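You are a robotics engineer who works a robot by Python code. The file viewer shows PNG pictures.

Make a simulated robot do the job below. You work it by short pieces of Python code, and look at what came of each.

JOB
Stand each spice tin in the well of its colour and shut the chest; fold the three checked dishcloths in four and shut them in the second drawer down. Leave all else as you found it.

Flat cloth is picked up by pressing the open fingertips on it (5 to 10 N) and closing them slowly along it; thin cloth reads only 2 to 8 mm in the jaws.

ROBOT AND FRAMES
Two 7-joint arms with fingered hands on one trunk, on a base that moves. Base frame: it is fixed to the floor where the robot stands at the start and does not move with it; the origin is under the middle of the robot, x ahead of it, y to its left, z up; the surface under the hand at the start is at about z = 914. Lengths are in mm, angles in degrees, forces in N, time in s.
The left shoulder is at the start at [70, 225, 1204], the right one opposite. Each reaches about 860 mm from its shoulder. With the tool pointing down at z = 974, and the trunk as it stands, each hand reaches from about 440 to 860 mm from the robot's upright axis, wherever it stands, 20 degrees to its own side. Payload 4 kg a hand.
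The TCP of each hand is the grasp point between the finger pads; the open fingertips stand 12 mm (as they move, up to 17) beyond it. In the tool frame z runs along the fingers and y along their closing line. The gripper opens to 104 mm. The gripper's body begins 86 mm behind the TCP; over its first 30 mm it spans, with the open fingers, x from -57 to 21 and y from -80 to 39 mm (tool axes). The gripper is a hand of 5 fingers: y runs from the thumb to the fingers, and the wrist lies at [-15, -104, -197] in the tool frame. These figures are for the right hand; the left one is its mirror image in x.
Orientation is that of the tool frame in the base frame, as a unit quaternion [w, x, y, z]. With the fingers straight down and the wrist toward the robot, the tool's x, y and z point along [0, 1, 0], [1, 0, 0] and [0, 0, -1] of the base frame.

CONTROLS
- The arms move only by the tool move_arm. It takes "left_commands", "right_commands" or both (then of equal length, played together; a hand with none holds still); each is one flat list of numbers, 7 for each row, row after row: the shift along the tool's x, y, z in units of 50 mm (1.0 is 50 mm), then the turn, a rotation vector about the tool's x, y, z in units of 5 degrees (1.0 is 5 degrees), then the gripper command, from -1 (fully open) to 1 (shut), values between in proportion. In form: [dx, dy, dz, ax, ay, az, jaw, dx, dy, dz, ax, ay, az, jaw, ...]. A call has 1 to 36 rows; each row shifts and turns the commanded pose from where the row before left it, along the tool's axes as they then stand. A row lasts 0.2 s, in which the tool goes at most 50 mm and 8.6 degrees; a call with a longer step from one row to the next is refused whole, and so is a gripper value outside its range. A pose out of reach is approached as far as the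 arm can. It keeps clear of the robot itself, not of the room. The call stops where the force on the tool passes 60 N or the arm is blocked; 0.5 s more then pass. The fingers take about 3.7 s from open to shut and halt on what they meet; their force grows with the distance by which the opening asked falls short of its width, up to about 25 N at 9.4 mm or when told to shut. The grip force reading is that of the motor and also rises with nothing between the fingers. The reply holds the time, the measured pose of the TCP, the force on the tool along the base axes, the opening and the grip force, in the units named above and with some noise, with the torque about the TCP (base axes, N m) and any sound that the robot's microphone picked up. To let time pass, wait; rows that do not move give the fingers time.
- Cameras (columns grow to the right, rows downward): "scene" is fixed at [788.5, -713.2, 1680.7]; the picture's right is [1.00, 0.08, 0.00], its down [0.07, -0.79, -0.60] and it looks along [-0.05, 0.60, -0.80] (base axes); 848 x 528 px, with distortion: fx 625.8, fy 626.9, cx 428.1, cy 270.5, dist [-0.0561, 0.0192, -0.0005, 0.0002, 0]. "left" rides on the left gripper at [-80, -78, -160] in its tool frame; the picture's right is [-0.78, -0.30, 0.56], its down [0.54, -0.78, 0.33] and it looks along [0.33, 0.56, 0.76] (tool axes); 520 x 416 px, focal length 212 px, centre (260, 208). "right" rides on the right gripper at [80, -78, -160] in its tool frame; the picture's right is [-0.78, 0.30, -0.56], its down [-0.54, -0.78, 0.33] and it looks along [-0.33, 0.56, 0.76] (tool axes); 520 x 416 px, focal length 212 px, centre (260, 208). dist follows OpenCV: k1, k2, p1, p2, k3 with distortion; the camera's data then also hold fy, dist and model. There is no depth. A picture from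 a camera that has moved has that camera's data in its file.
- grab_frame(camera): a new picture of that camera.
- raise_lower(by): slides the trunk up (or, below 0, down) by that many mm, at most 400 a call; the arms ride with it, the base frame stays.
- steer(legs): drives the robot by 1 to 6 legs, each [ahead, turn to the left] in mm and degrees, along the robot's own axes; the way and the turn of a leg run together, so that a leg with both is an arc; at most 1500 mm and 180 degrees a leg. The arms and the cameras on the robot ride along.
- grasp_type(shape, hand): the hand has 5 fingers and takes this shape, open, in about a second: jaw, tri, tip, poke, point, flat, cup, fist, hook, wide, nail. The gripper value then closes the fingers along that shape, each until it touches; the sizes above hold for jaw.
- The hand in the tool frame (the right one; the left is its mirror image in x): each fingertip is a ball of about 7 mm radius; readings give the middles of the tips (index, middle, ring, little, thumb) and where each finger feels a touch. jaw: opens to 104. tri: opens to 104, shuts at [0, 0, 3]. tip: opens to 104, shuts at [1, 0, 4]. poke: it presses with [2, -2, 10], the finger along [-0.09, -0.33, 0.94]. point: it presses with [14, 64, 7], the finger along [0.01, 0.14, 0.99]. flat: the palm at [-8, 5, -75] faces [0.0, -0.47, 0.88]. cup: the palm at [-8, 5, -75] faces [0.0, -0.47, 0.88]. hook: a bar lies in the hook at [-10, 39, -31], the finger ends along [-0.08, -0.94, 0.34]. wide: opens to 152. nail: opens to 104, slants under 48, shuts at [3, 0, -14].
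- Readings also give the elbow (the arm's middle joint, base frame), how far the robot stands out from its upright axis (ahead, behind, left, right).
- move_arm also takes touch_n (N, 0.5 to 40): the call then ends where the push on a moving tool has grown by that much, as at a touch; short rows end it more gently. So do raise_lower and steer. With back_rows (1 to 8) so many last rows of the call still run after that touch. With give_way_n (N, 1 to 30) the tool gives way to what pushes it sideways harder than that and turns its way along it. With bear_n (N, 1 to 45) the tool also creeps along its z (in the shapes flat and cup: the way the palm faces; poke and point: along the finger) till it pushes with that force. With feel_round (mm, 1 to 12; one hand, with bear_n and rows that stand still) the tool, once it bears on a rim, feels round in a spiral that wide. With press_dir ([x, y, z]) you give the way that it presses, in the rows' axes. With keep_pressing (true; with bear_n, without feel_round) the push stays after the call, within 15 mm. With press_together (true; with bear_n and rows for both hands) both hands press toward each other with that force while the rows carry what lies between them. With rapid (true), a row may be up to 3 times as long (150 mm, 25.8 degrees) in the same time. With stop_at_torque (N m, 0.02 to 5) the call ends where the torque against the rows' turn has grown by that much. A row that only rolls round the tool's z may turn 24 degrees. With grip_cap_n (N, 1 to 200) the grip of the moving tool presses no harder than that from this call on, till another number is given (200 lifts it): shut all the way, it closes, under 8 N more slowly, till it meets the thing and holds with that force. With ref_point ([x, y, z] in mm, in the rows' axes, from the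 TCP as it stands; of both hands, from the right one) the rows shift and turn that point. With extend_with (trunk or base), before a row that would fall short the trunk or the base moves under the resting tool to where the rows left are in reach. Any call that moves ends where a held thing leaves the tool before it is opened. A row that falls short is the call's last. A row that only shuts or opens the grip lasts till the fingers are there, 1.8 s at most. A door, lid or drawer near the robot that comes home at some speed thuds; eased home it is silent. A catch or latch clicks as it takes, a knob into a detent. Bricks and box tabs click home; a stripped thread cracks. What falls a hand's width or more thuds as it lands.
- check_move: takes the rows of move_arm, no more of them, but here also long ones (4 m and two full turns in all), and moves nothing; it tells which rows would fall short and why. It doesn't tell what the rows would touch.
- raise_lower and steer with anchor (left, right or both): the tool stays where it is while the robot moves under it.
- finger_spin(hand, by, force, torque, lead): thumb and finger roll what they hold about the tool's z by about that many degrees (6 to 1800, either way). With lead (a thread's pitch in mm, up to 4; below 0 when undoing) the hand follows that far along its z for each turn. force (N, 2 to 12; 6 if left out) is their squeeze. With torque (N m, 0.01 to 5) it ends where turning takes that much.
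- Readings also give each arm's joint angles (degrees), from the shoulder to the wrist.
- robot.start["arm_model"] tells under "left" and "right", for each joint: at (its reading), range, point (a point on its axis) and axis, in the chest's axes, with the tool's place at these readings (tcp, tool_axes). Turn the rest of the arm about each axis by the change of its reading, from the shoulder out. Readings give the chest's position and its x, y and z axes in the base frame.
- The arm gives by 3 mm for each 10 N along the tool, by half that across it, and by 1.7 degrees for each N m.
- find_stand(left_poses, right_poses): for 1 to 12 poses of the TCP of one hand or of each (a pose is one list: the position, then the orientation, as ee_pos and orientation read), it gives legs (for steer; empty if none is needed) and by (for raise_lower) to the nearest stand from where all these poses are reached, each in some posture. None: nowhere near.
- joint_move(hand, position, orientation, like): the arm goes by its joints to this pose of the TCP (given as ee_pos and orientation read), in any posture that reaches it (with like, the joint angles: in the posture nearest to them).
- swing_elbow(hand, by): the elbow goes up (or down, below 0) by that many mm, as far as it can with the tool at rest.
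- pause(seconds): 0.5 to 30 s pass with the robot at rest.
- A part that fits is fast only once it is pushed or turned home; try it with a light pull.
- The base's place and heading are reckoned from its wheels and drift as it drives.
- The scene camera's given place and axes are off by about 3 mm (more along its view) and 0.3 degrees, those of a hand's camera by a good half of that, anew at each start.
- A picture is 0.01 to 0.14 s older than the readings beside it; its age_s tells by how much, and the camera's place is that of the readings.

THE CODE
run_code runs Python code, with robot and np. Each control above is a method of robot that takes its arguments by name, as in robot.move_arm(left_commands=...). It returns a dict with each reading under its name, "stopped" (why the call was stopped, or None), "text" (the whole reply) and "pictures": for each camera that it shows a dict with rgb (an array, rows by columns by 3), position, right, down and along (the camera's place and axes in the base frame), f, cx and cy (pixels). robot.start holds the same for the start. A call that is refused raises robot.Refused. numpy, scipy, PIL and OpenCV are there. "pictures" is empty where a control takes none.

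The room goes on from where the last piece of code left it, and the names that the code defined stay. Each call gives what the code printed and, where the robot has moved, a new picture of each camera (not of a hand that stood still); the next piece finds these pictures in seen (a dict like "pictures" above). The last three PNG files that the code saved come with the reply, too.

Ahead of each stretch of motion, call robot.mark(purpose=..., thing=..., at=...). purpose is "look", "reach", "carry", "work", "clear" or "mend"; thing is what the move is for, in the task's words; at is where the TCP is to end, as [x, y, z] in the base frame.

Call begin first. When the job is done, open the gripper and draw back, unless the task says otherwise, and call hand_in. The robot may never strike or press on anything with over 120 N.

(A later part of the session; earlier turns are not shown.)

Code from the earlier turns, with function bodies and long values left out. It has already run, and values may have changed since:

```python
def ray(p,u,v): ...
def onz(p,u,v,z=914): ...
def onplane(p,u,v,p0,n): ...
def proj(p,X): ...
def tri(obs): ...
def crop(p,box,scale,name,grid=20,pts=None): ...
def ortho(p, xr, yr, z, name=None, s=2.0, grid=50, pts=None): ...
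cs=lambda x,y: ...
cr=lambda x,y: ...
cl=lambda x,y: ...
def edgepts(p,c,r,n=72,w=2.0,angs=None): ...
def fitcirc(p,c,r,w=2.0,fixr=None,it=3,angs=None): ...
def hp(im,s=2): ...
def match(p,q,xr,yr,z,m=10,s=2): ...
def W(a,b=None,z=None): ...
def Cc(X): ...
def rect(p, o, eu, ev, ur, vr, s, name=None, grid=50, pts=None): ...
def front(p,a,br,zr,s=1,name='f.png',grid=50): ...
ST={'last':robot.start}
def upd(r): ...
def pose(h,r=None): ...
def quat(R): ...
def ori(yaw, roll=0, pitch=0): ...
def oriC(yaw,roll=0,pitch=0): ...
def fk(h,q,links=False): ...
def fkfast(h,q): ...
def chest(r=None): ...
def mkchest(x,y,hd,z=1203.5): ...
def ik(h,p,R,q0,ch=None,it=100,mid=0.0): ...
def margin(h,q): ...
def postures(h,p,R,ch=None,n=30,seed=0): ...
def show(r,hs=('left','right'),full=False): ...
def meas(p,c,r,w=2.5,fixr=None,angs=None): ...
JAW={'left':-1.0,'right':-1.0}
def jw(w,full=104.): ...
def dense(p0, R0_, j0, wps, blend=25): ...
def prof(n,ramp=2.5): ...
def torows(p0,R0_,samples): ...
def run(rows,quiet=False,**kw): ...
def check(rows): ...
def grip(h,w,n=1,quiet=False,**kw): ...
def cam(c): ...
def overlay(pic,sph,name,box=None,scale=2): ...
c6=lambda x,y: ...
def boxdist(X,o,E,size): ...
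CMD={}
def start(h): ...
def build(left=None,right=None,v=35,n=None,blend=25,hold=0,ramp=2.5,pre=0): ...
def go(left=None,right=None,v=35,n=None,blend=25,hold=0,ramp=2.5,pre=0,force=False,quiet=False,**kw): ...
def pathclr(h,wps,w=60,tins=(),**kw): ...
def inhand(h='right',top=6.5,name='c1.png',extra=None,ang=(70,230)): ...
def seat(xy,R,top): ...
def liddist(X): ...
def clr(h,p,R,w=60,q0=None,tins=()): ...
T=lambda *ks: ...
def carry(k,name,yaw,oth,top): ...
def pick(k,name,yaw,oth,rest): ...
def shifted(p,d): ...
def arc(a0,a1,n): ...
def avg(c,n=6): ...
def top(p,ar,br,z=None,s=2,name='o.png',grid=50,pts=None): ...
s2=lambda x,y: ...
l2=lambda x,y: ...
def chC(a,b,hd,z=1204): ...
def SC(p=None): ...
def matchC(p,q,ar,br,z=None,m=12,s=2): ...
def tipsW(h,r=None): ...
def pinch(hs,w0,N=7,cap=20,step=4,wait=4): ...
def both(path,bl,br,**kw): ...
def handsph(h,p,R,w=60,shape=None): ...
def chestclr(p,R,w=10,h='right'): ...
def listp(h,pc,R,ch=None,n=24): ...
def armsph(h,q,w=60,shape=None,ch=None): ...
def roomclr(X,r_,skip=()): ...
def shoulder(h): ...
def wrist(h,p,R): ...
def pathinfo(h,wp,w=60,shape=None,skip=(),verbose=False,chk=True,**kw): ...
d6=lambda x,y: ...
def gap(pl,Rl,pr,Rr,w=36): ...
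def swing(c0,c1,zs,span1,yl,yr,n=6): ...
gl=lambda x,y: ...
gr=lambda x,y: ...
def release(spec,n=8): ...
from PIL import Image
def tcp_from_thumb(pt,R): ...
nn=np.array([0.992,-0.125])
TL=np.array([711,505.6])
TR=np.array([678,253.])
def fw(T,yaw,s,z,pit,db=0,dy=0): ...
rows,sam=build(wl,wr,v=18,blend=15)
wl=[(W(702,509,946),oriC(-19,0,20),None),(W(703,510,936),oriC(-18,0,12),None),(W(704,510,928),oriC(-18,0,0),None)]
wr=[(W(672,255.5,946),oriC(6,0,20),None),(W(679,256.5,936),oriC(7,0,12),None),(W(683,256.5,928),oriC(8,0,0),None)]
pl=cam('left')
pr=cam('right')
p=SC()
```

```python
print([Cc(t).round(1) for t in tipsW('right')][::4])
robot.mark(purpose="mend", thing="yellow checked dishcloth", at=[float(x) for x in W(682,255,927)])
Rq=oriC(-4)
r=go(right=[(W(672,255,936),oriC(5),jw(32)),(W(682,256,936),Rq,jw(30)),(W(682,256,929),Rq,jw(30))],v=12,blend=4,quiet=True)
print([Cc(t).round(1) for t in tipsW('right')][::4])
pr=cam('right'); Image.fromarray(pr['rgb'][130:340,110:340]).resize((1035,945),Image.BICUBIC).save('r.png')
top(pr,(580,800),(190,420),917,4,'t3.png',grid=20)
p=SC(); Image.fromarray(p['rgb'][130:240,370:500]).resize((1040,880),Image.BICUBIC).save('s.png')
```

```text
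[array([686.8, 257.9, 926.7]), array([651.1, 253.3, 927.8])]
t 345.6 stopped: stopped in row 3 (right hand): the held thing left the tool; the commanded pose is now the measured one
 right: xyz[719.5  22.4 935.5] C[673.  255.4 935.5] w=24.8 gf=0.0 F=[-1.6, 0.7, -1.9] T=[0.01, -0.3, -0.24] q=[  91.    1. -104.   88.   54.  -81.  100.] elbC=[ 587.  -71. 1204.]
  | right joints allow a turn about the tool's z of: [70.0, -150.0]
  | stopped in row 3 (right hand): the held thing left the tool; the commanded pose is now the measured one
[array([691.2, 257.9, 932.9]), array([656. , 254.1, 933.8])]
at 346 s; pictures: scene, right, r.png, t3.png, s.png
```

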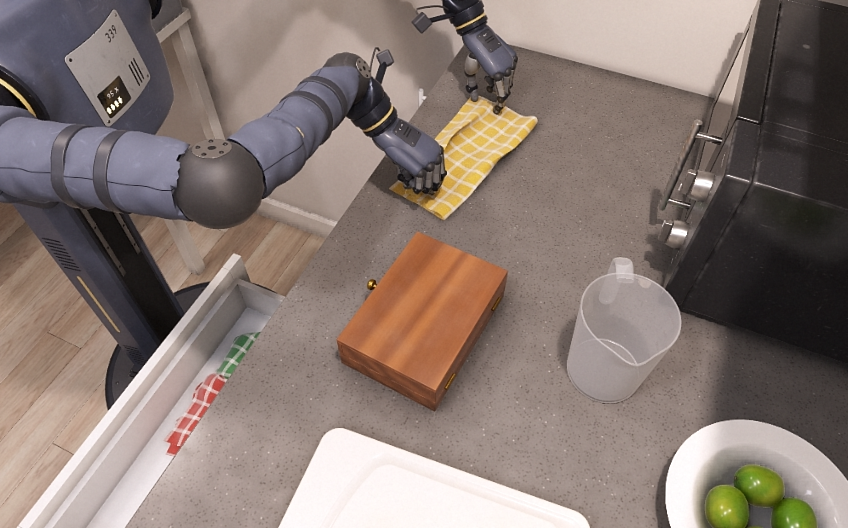

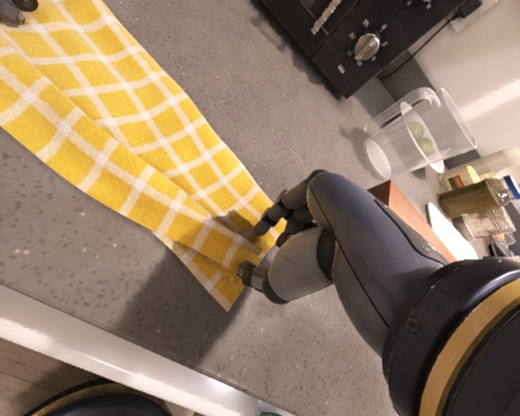

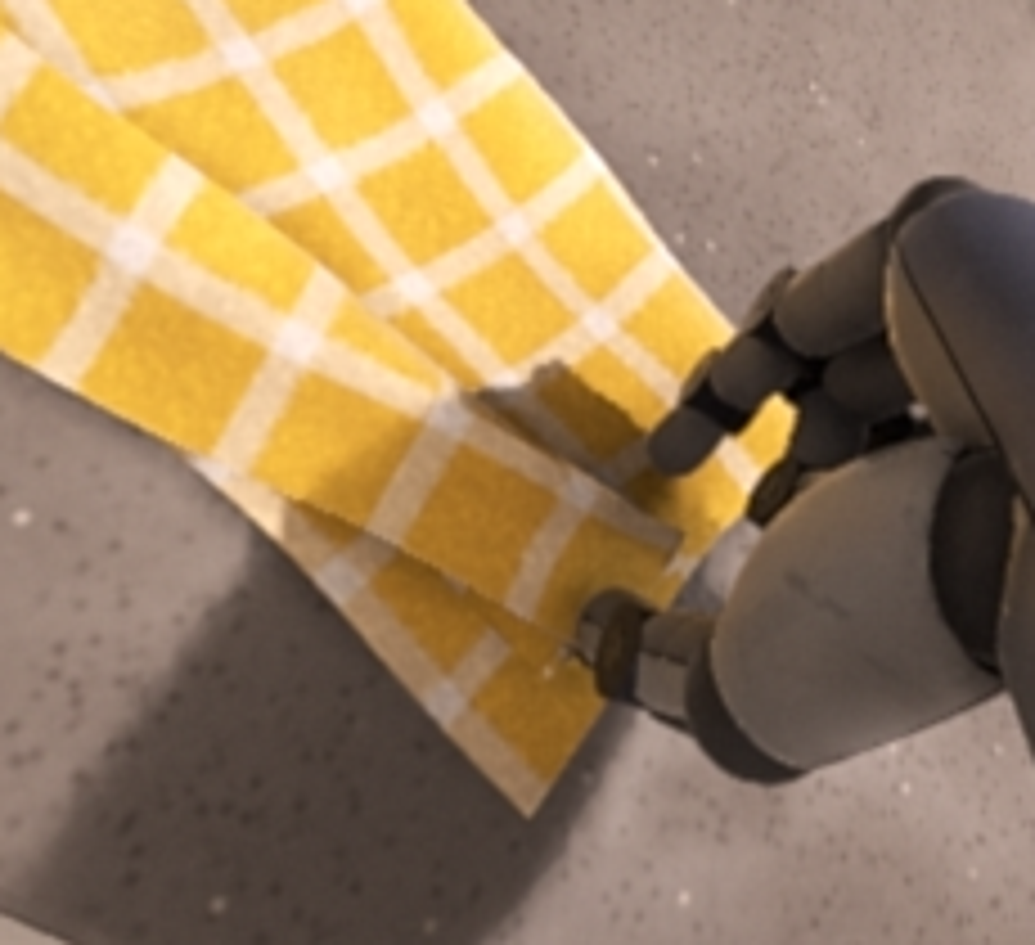

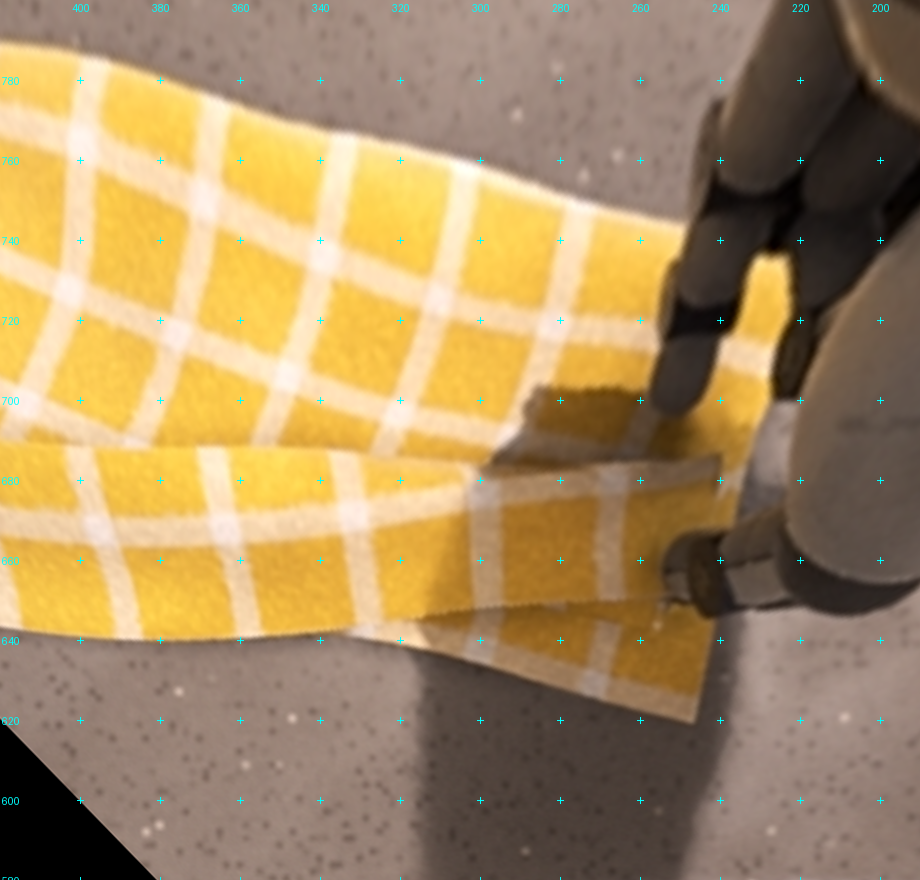

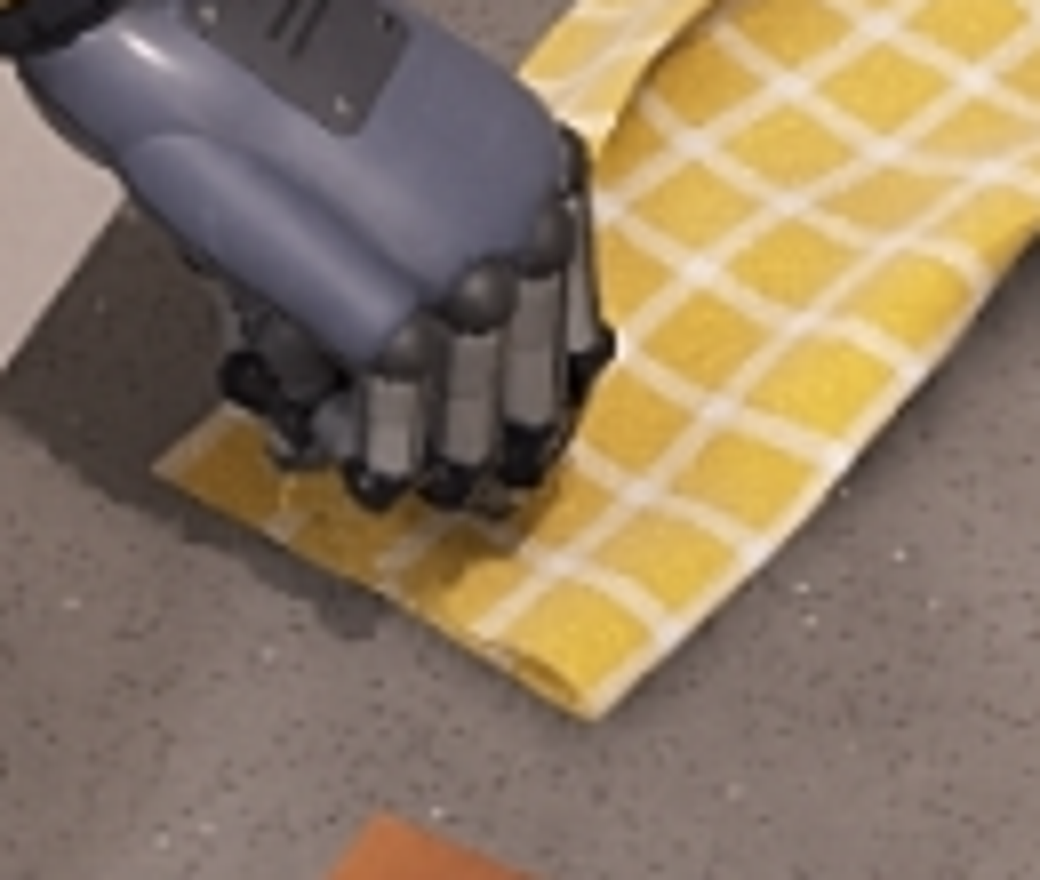

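```python
CMD.clear(); JAW['right']=jw(25)
Rq=oriC(0)
r=go(right=[(W(677,256,930),Rq,jw(32))],v=10,n=3,hold=1,quiet=True)
print([Cc(t).round(1) for t in tipsW('right')][::4])
rows=[]
for w_ in [32,32,32,38,44,50,56,62,68,68]: rows+=[0,0,0,0,0,0,jw(w_)]
r=run({'right':rows},bear_n=3)
print([Cc(t).round(1) for t in tipsW('right')][::4])
pr=cam('right'); Image.fromarray(pr['rgb'][130:340,110:340]).resize((1035,945),Image.BICUBIC).save('r.png')
top(pr,(580,820),(190,520),917,3.2,'t3.png',grid=20)
p=SC(); top(p,(580,880),(170,580),917,2.6,'t1.png',grid=50)
```

```text
[array([699.5, 255.9, 925.7]), array([652.1, 256.3, 926.3])]
t 350.4 stopped: None
 right: xyz[722.4  22.1 928. ] C[675.8 256.1 928. ] w=53.0 gf=2.6 F=[-1.4, 0.3, 2.7] T=[0.32, 0.05, -0.06] q=[  89.   -0. -103.   85.   54.  -83.  103.] elbC=[ 585.  -62. 1196.]
  | left_mean force: [-0.11, 0.38, 0.69]
  | right_mean force: [-0.36, 0.18, 2.37]
  | right joints allow a turn about the tool's z of: [60.0, -150.0]
[array([705.1, 255.8, 923.5]), array([638.1, 255.9, 925.1])]
at 351 s; pictures: scene, right, r.png, t3.png, t1.png
```

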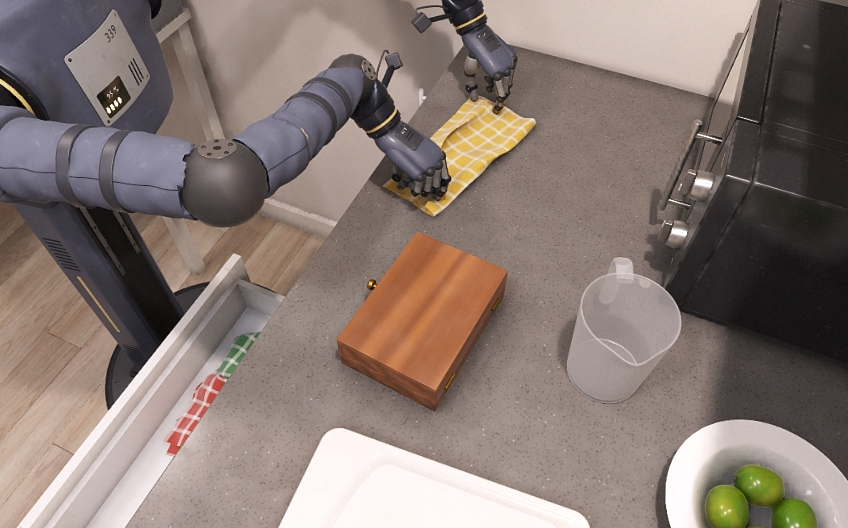

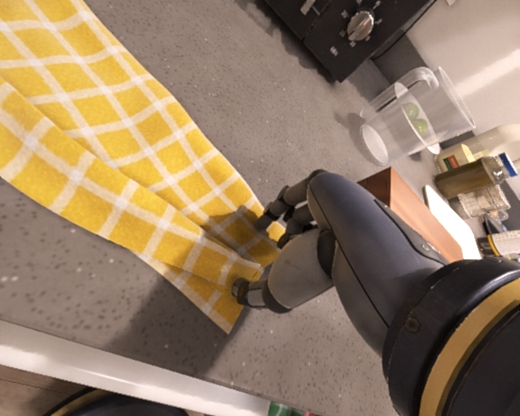

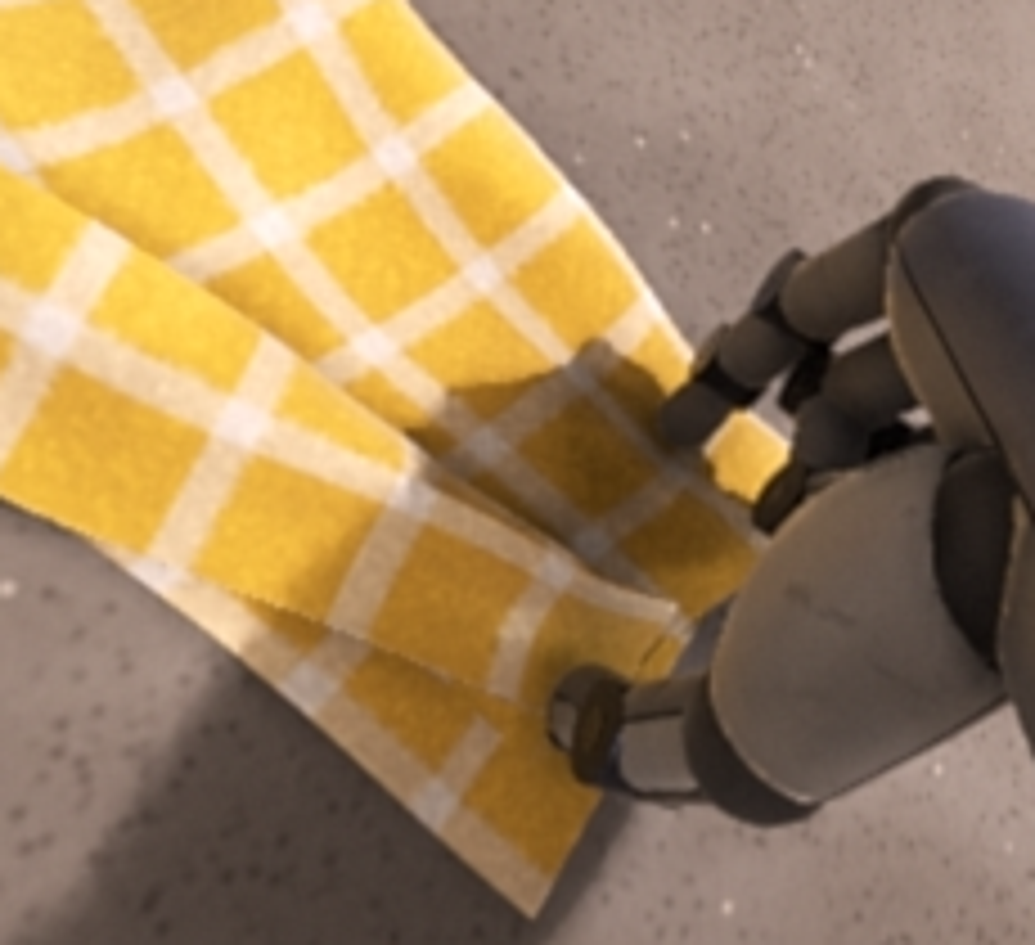

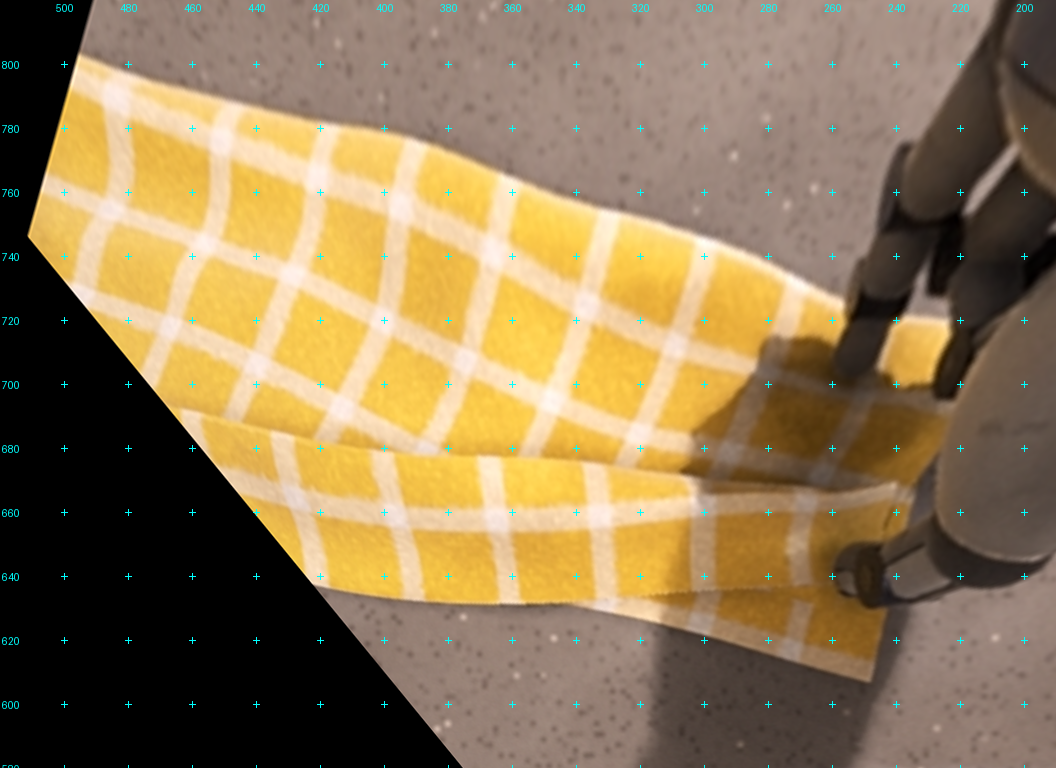

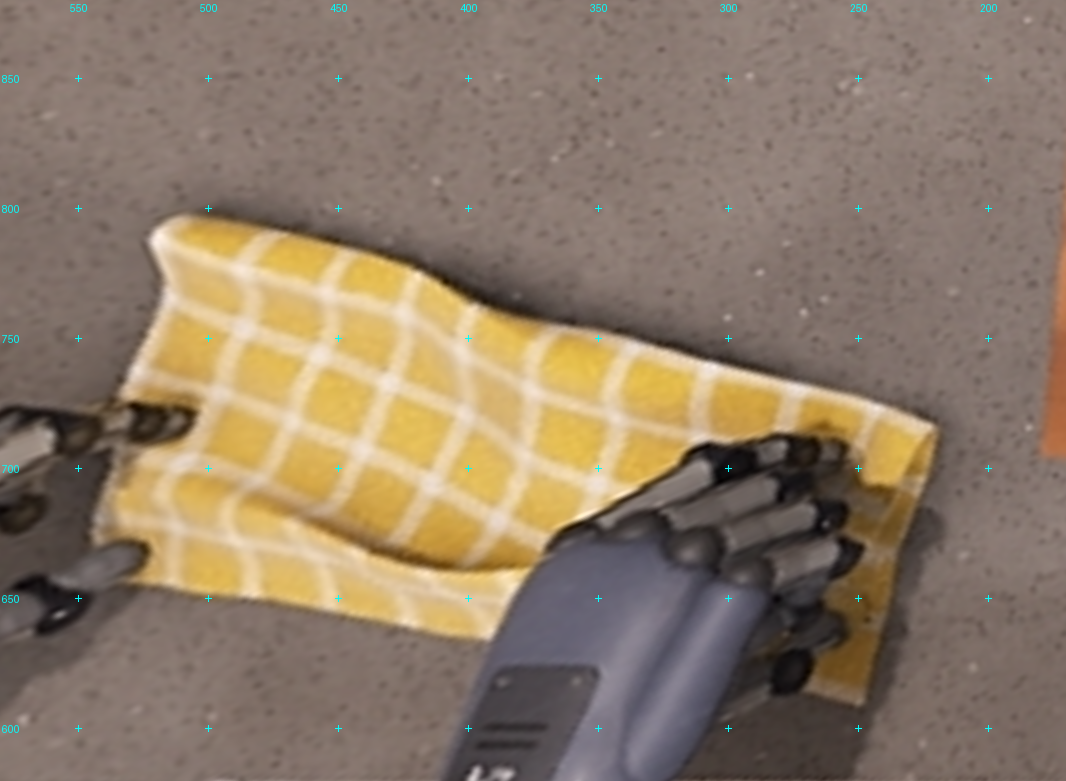

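```python
CMD.clear(); JAW['right']=jw(53)
wl=[(W(690,516,975),None,None),(W(590,545,1040),oriC(-15),jw(50))]
wr=[(W(676,257,968),oriC(4),jw(50)),(W(684,315,992),oriC(42),jw(46)),(W(694,369,982),oriC(77),jw(46)),(W(694,369,960),oriC(77),jw(46))]
rows,sam=build(wl,wr,v=30,blend=20)
print([round(gap(a[0],a[1],b[0],b[1],46)) for a,b in zip(sam['left'],sam['right'])], check(rows))
print(pathinfo('left',wl,w=46,shape='tip',v=30,blend=20)); print(pathinfo('right',wr,w=46,shape='tip',v=30,blend=20))
q=np.array(ST['last']['left_joint angles']); q2,err,pts=ik('left',wl[-1][0],wl[-1][1],q,it=40,mid=1.0); print(Cc(pts[3]).round(),q2.round())
```

```text
[78, 81, 84, 84, 86, 89, 93, 98, 103, 109, 117, 124, 120, 117, 116, 116, 124, 128] True
(8, 422, 492, {'counter': 11, 'cab': 26, 'fridge': 69, 'handles': 585, 'front2': 467, 'bar2': 607, 'sideL': 467, 'sideR': 854, 'inner': 511, 'chest': 351}, True)
(18, 490, 587, {'counter': 11, 'cab': 26, 'fridge': 65, 'handles': 274, 'front2': 359, 'bar2': 456, 'sideL': 269, 'sideR': 527, 'inner': 378, 'chest': 81}, True)
[ 188.  632. 1198.] [ 79.  82. -72. 105.  92. -60.  -3.]
at 351 s; pictures: scene
```

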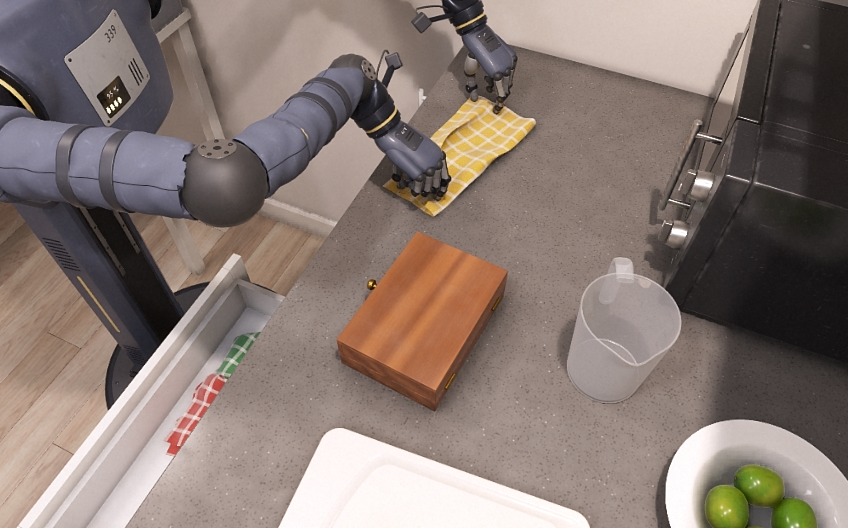

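```python
robot.mark(purpose="reach", thing="yellow checked dishcloth", at=[float(x) for x in W(694,369,932)])
r=go(wl,wr,v=30,blend=20)
pl=cam('left'); pr=cam('right'); p=SC()
print([Cc(t).round(1) for t in tipsW('right')][::4])
top(p,(580,880),(170,580),917,2.6,'t1.png',grid=50)
top(pl,(580,880),(170,580),917,2.6,'t2.png',grid=50)
top(pr,(580,880),(170,580),917,2.6,'t3.png',grid=50)
```

```text
t 354.7 stopped: None
 left: xyz[ 736.4  323.1 1040. ] C[ 591.1  545.2 1040. ] w=49.2 gf=0.0 F=[-1.3, 0.4, -1.7] T=[-0.18, -0.31, -0.09] q=[ 80.  82. -73. 105.  92. -60.  -3.] elbC=[ 190.  632. 1199.]
 right: xyz[777.  123.1 956.2] C[694.6 369.4 956.2] w=47.0 gf=0.1 F=[-1.5, -0.7, -1.1] T=[0.36, -0.14, -0.1] q=[ 84.  -7. -90.  54.  89. -51.  -6.] elbC=[ 572.  -23. 1172.]
  | left joints allow a turn about the tool's z of: [160.0, -170.0]
  | right joints allow a turn about the tool's z of: [70.0, -30.0]
[array([701.5, 398.5, 952.4]), array([687.7, 339.5, 953. ])]
at 355 s; pictures: scene, right, left, t1.png, t2.png, t3.png
```

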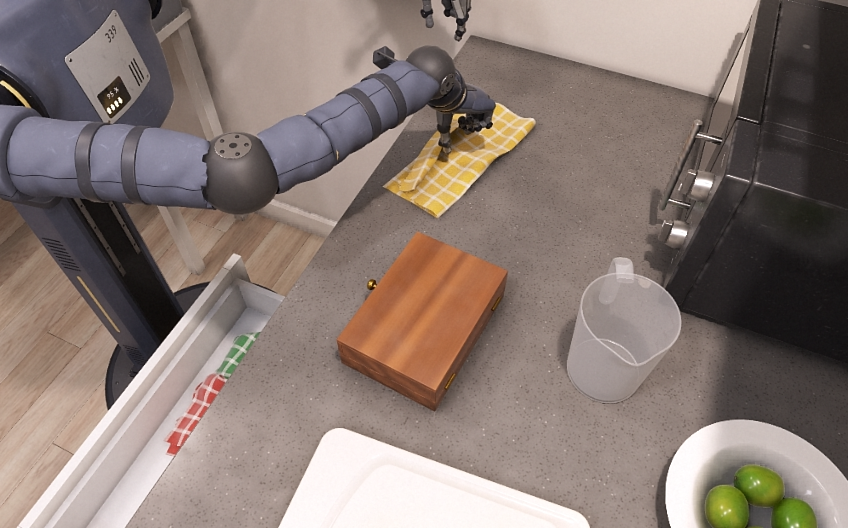

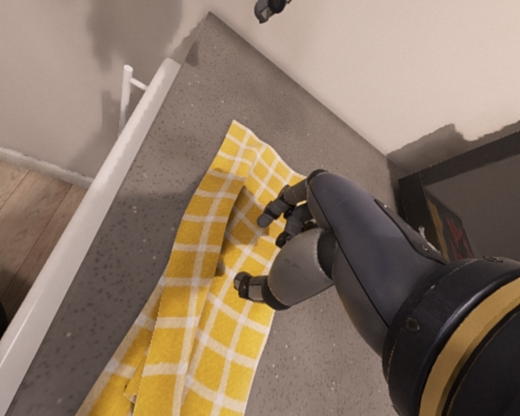

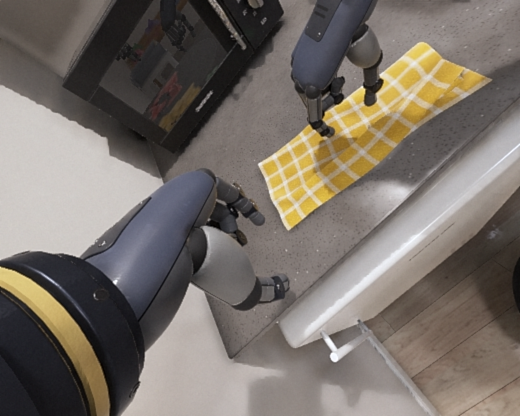

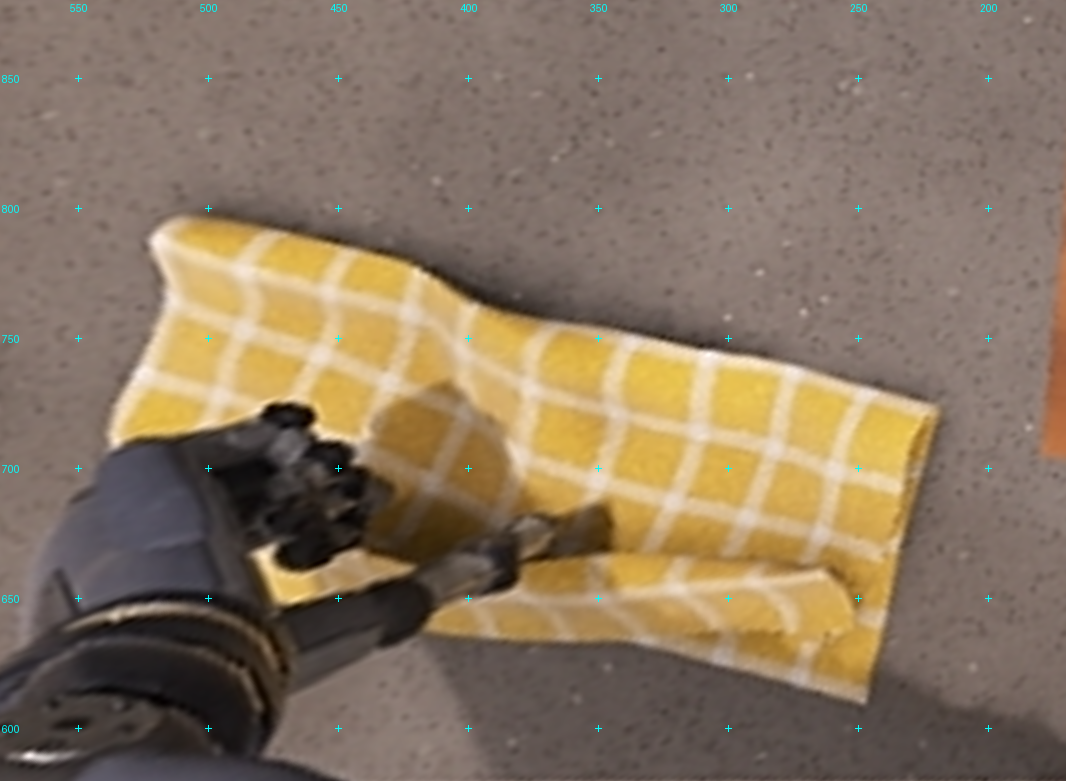

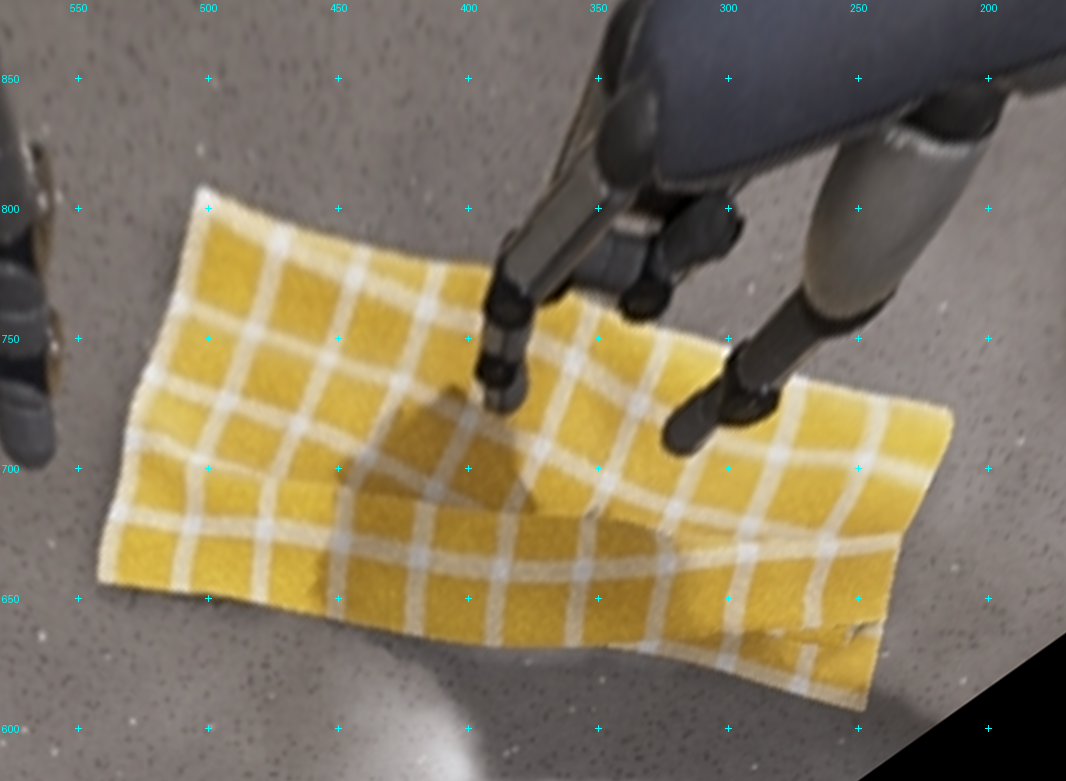

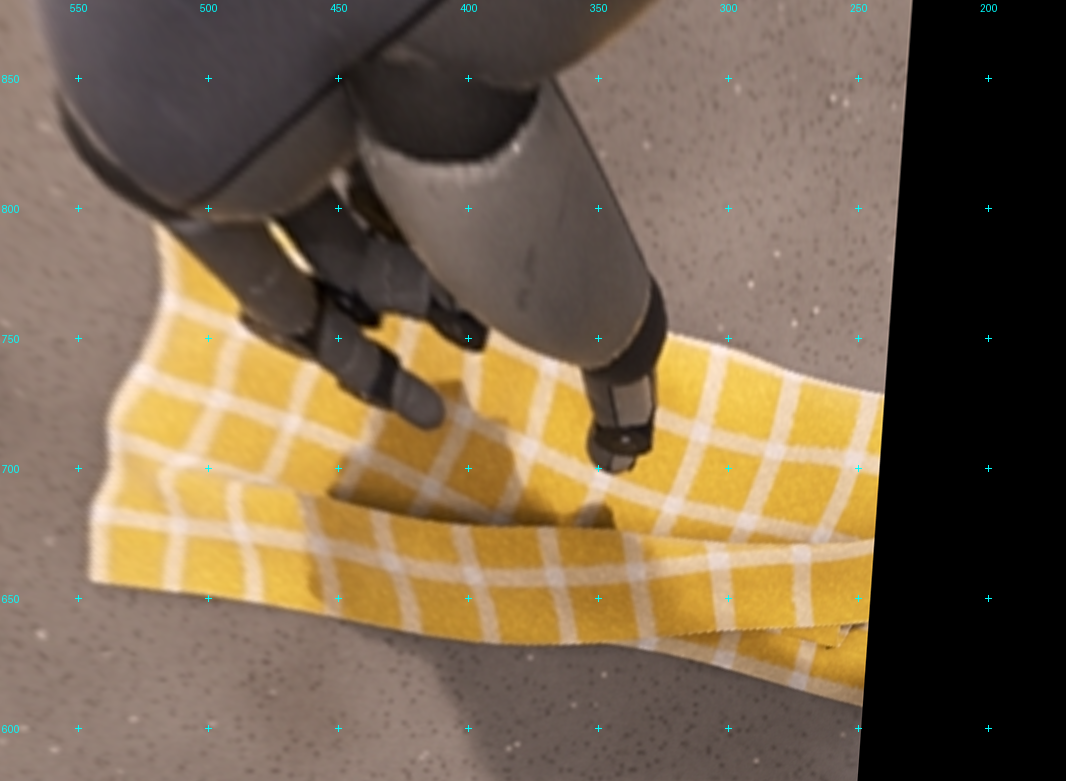

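```python
r=go(right=[(W(696,369,932),None,None)],v=14,quiet=True)
robot.mark(purpose="work", thing="yellow checked dishcloth", at=[float(x) for x in W(696,369,927)])
r=pinch(['right'],46,N=8,step=5,wait=3)
pl=cam('left'); pr=cam('right'); p=SC()
top(p,(580,880),(170,580),917,2.6,'t1.png',grid=50)
top(pl,(580,880),(170,580),917,2.6,'t2.png',grid=50)
Image.fromarray(pr['rgb']).resize((1040,832),Image.LANCZOS).save('r.png')
```

```text
t 361.4 stopped: None
 right: xyz[778.1 123.6 927.3] C[695.5 370.2 927.3] w=0.0 gf=19.7 F=[-0.9, 0.7, 7.5] T=[0.31, -0.05, -0.14] q=[ 81.  -8. -90.  53.  87. -48.  -8.] elbC=[ 568.  -20. 1153.]
  | left_mean force: [-1.58, 0.57, -1.57]
  | right_mean force: [-0.71, 0.5, 7.2]
  | right joints allow a turn about the tool's z of: [70.0, -20.0]
at 361 s; pictures: scene, right, t1.png, t2.png, r.png
```

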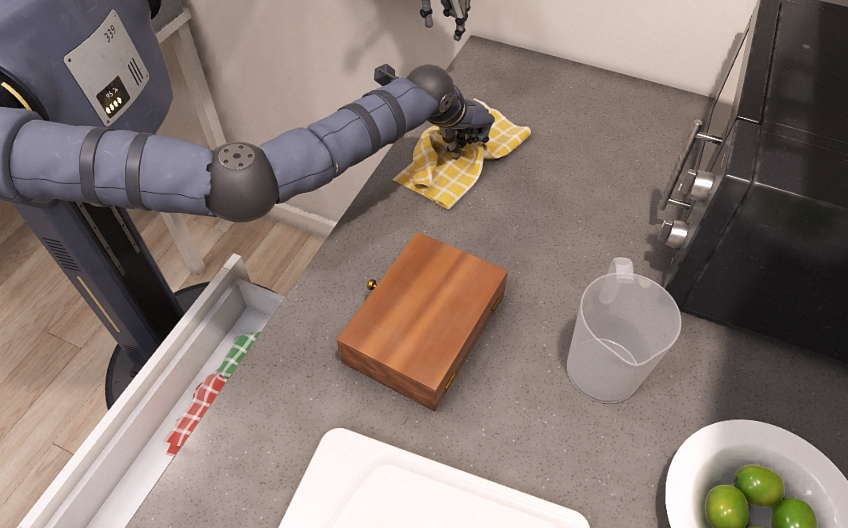

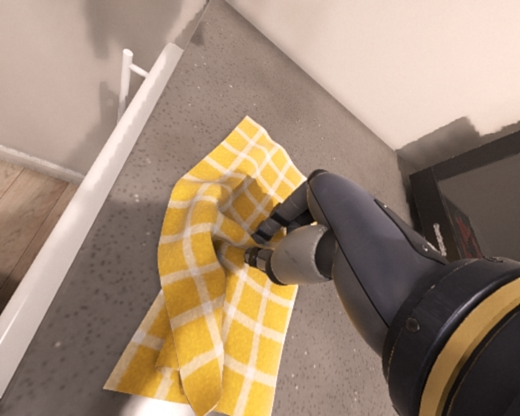

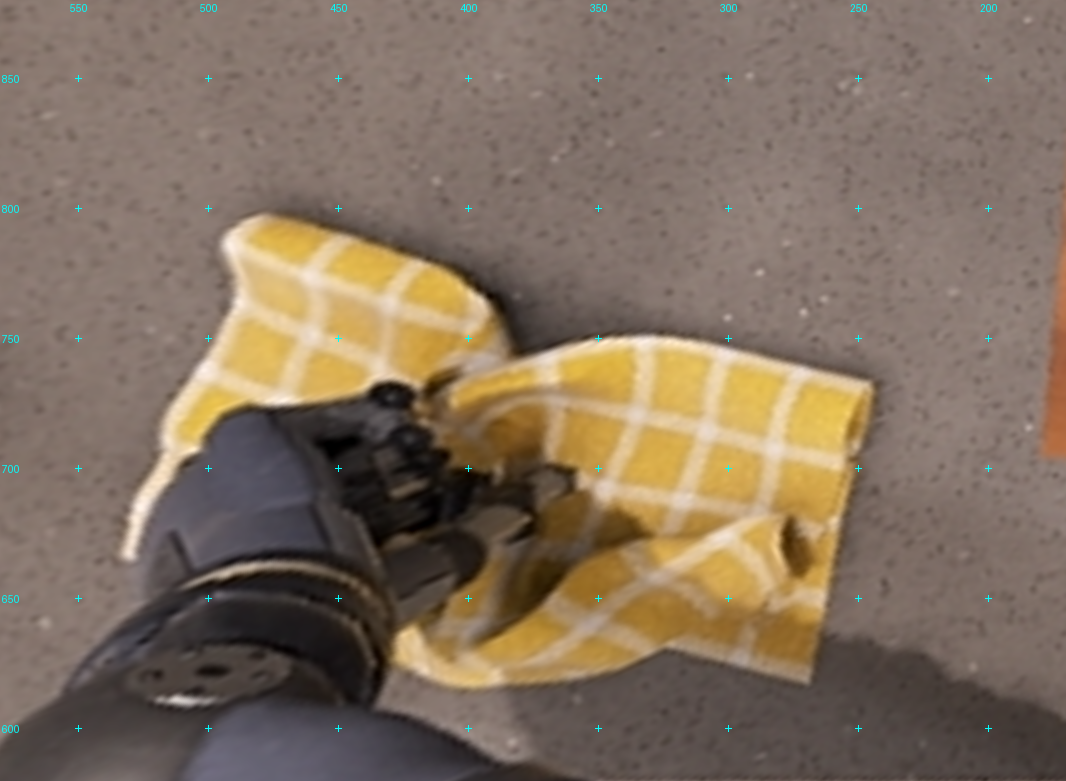

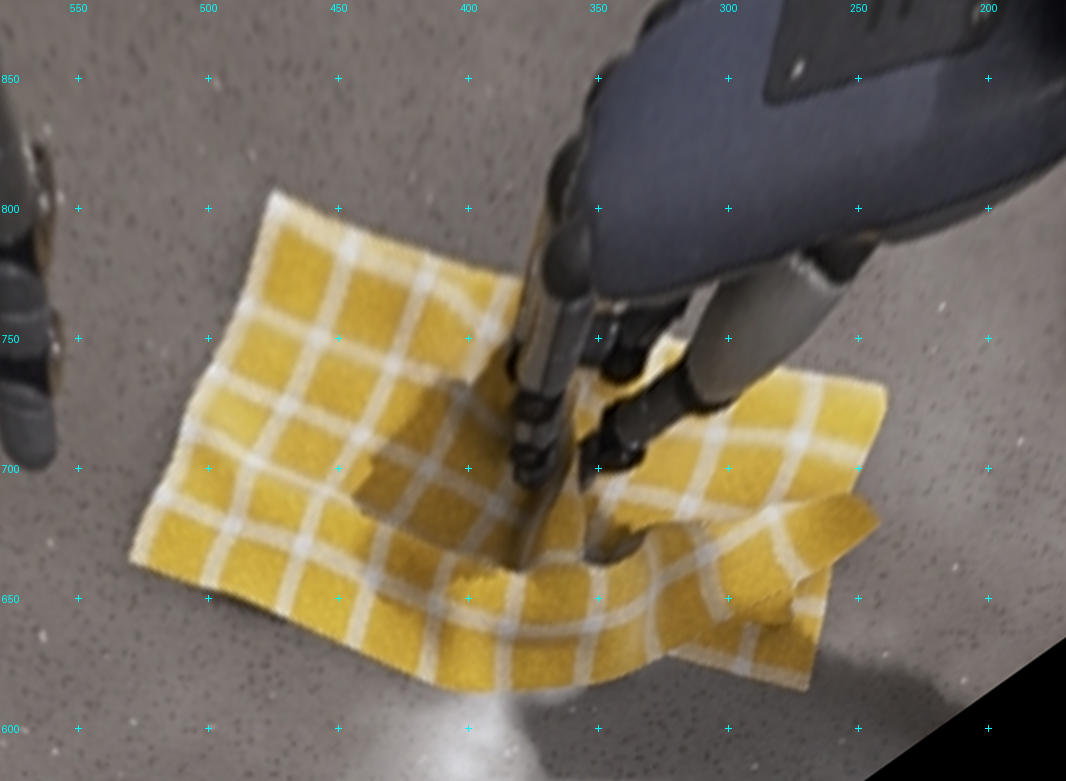

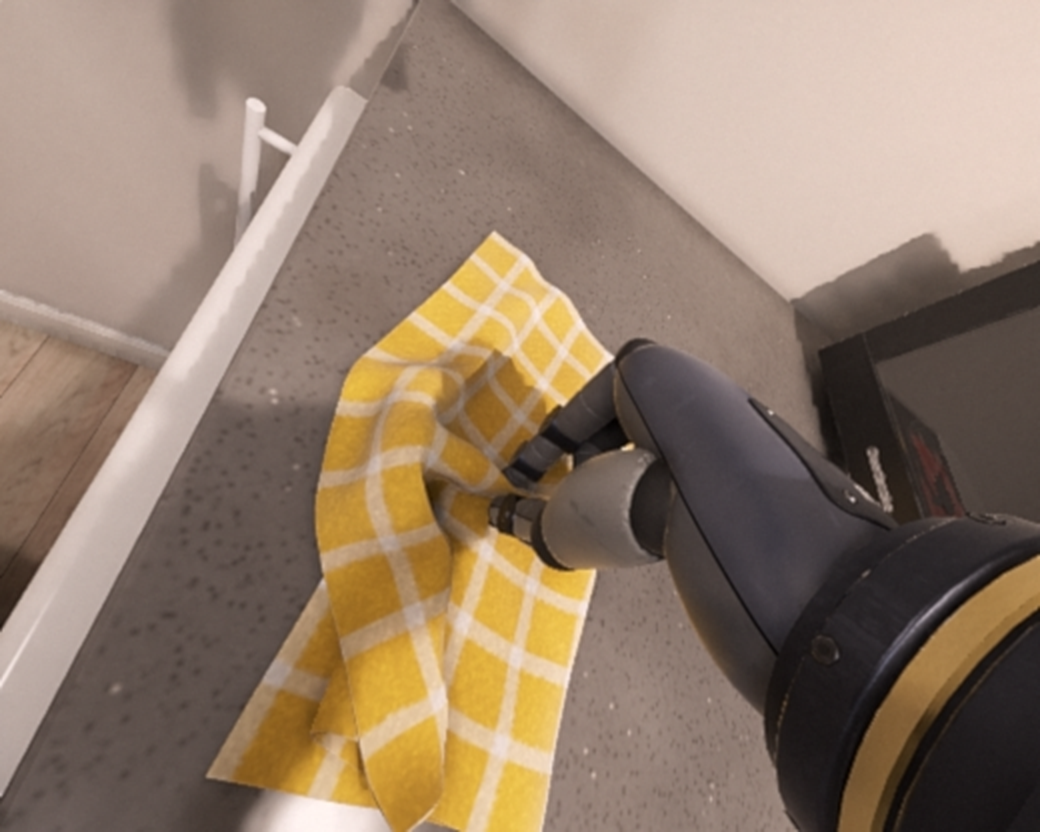

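```python
robot.mark(purpose="work", thing="yellow checked dishcloth", at=[float(x) for x in W(690,350,1105)])
r=go(right=[(W(696,369,990),None,None),(W(690,352,1105),oriC(84),None)],v=22,blend=30)
pr=cam('right'); pl=cam('left'); p=SC()
Image.fromarray(pl['rgb'][0:260,240:520]).resize((1120,1040),Image.LANCZOS).save('l.png')
Image.fromarray(pr['rgb'][140:340,110:330]).resize((1100,1000),Image.LANCZOS).save('r.png')
Image.fromarray(p['rgb'][20:220,360:560]).resize((1000,1000),Image.LANCZOS).save('s.png')
```

```text
t 364.2 stopped: None
 right: xyz[ 767.9  107.3 1098.7] C[ 691.1  351.5 1098.7] w=0.0 gf=19.7 F=[-0.8, 0.6, -2.7] T=[0.19, -0.13, -0.16] q=[ 97.  -6. -83.  54. 101. -64. -15.] elbC=[ 574.  -34. 1247.]
  | right joints allow a turn about the tool's z of: [80.0, -30.0]
at 366 s; pictures: scene, right, l.png, r.png, s.png
```

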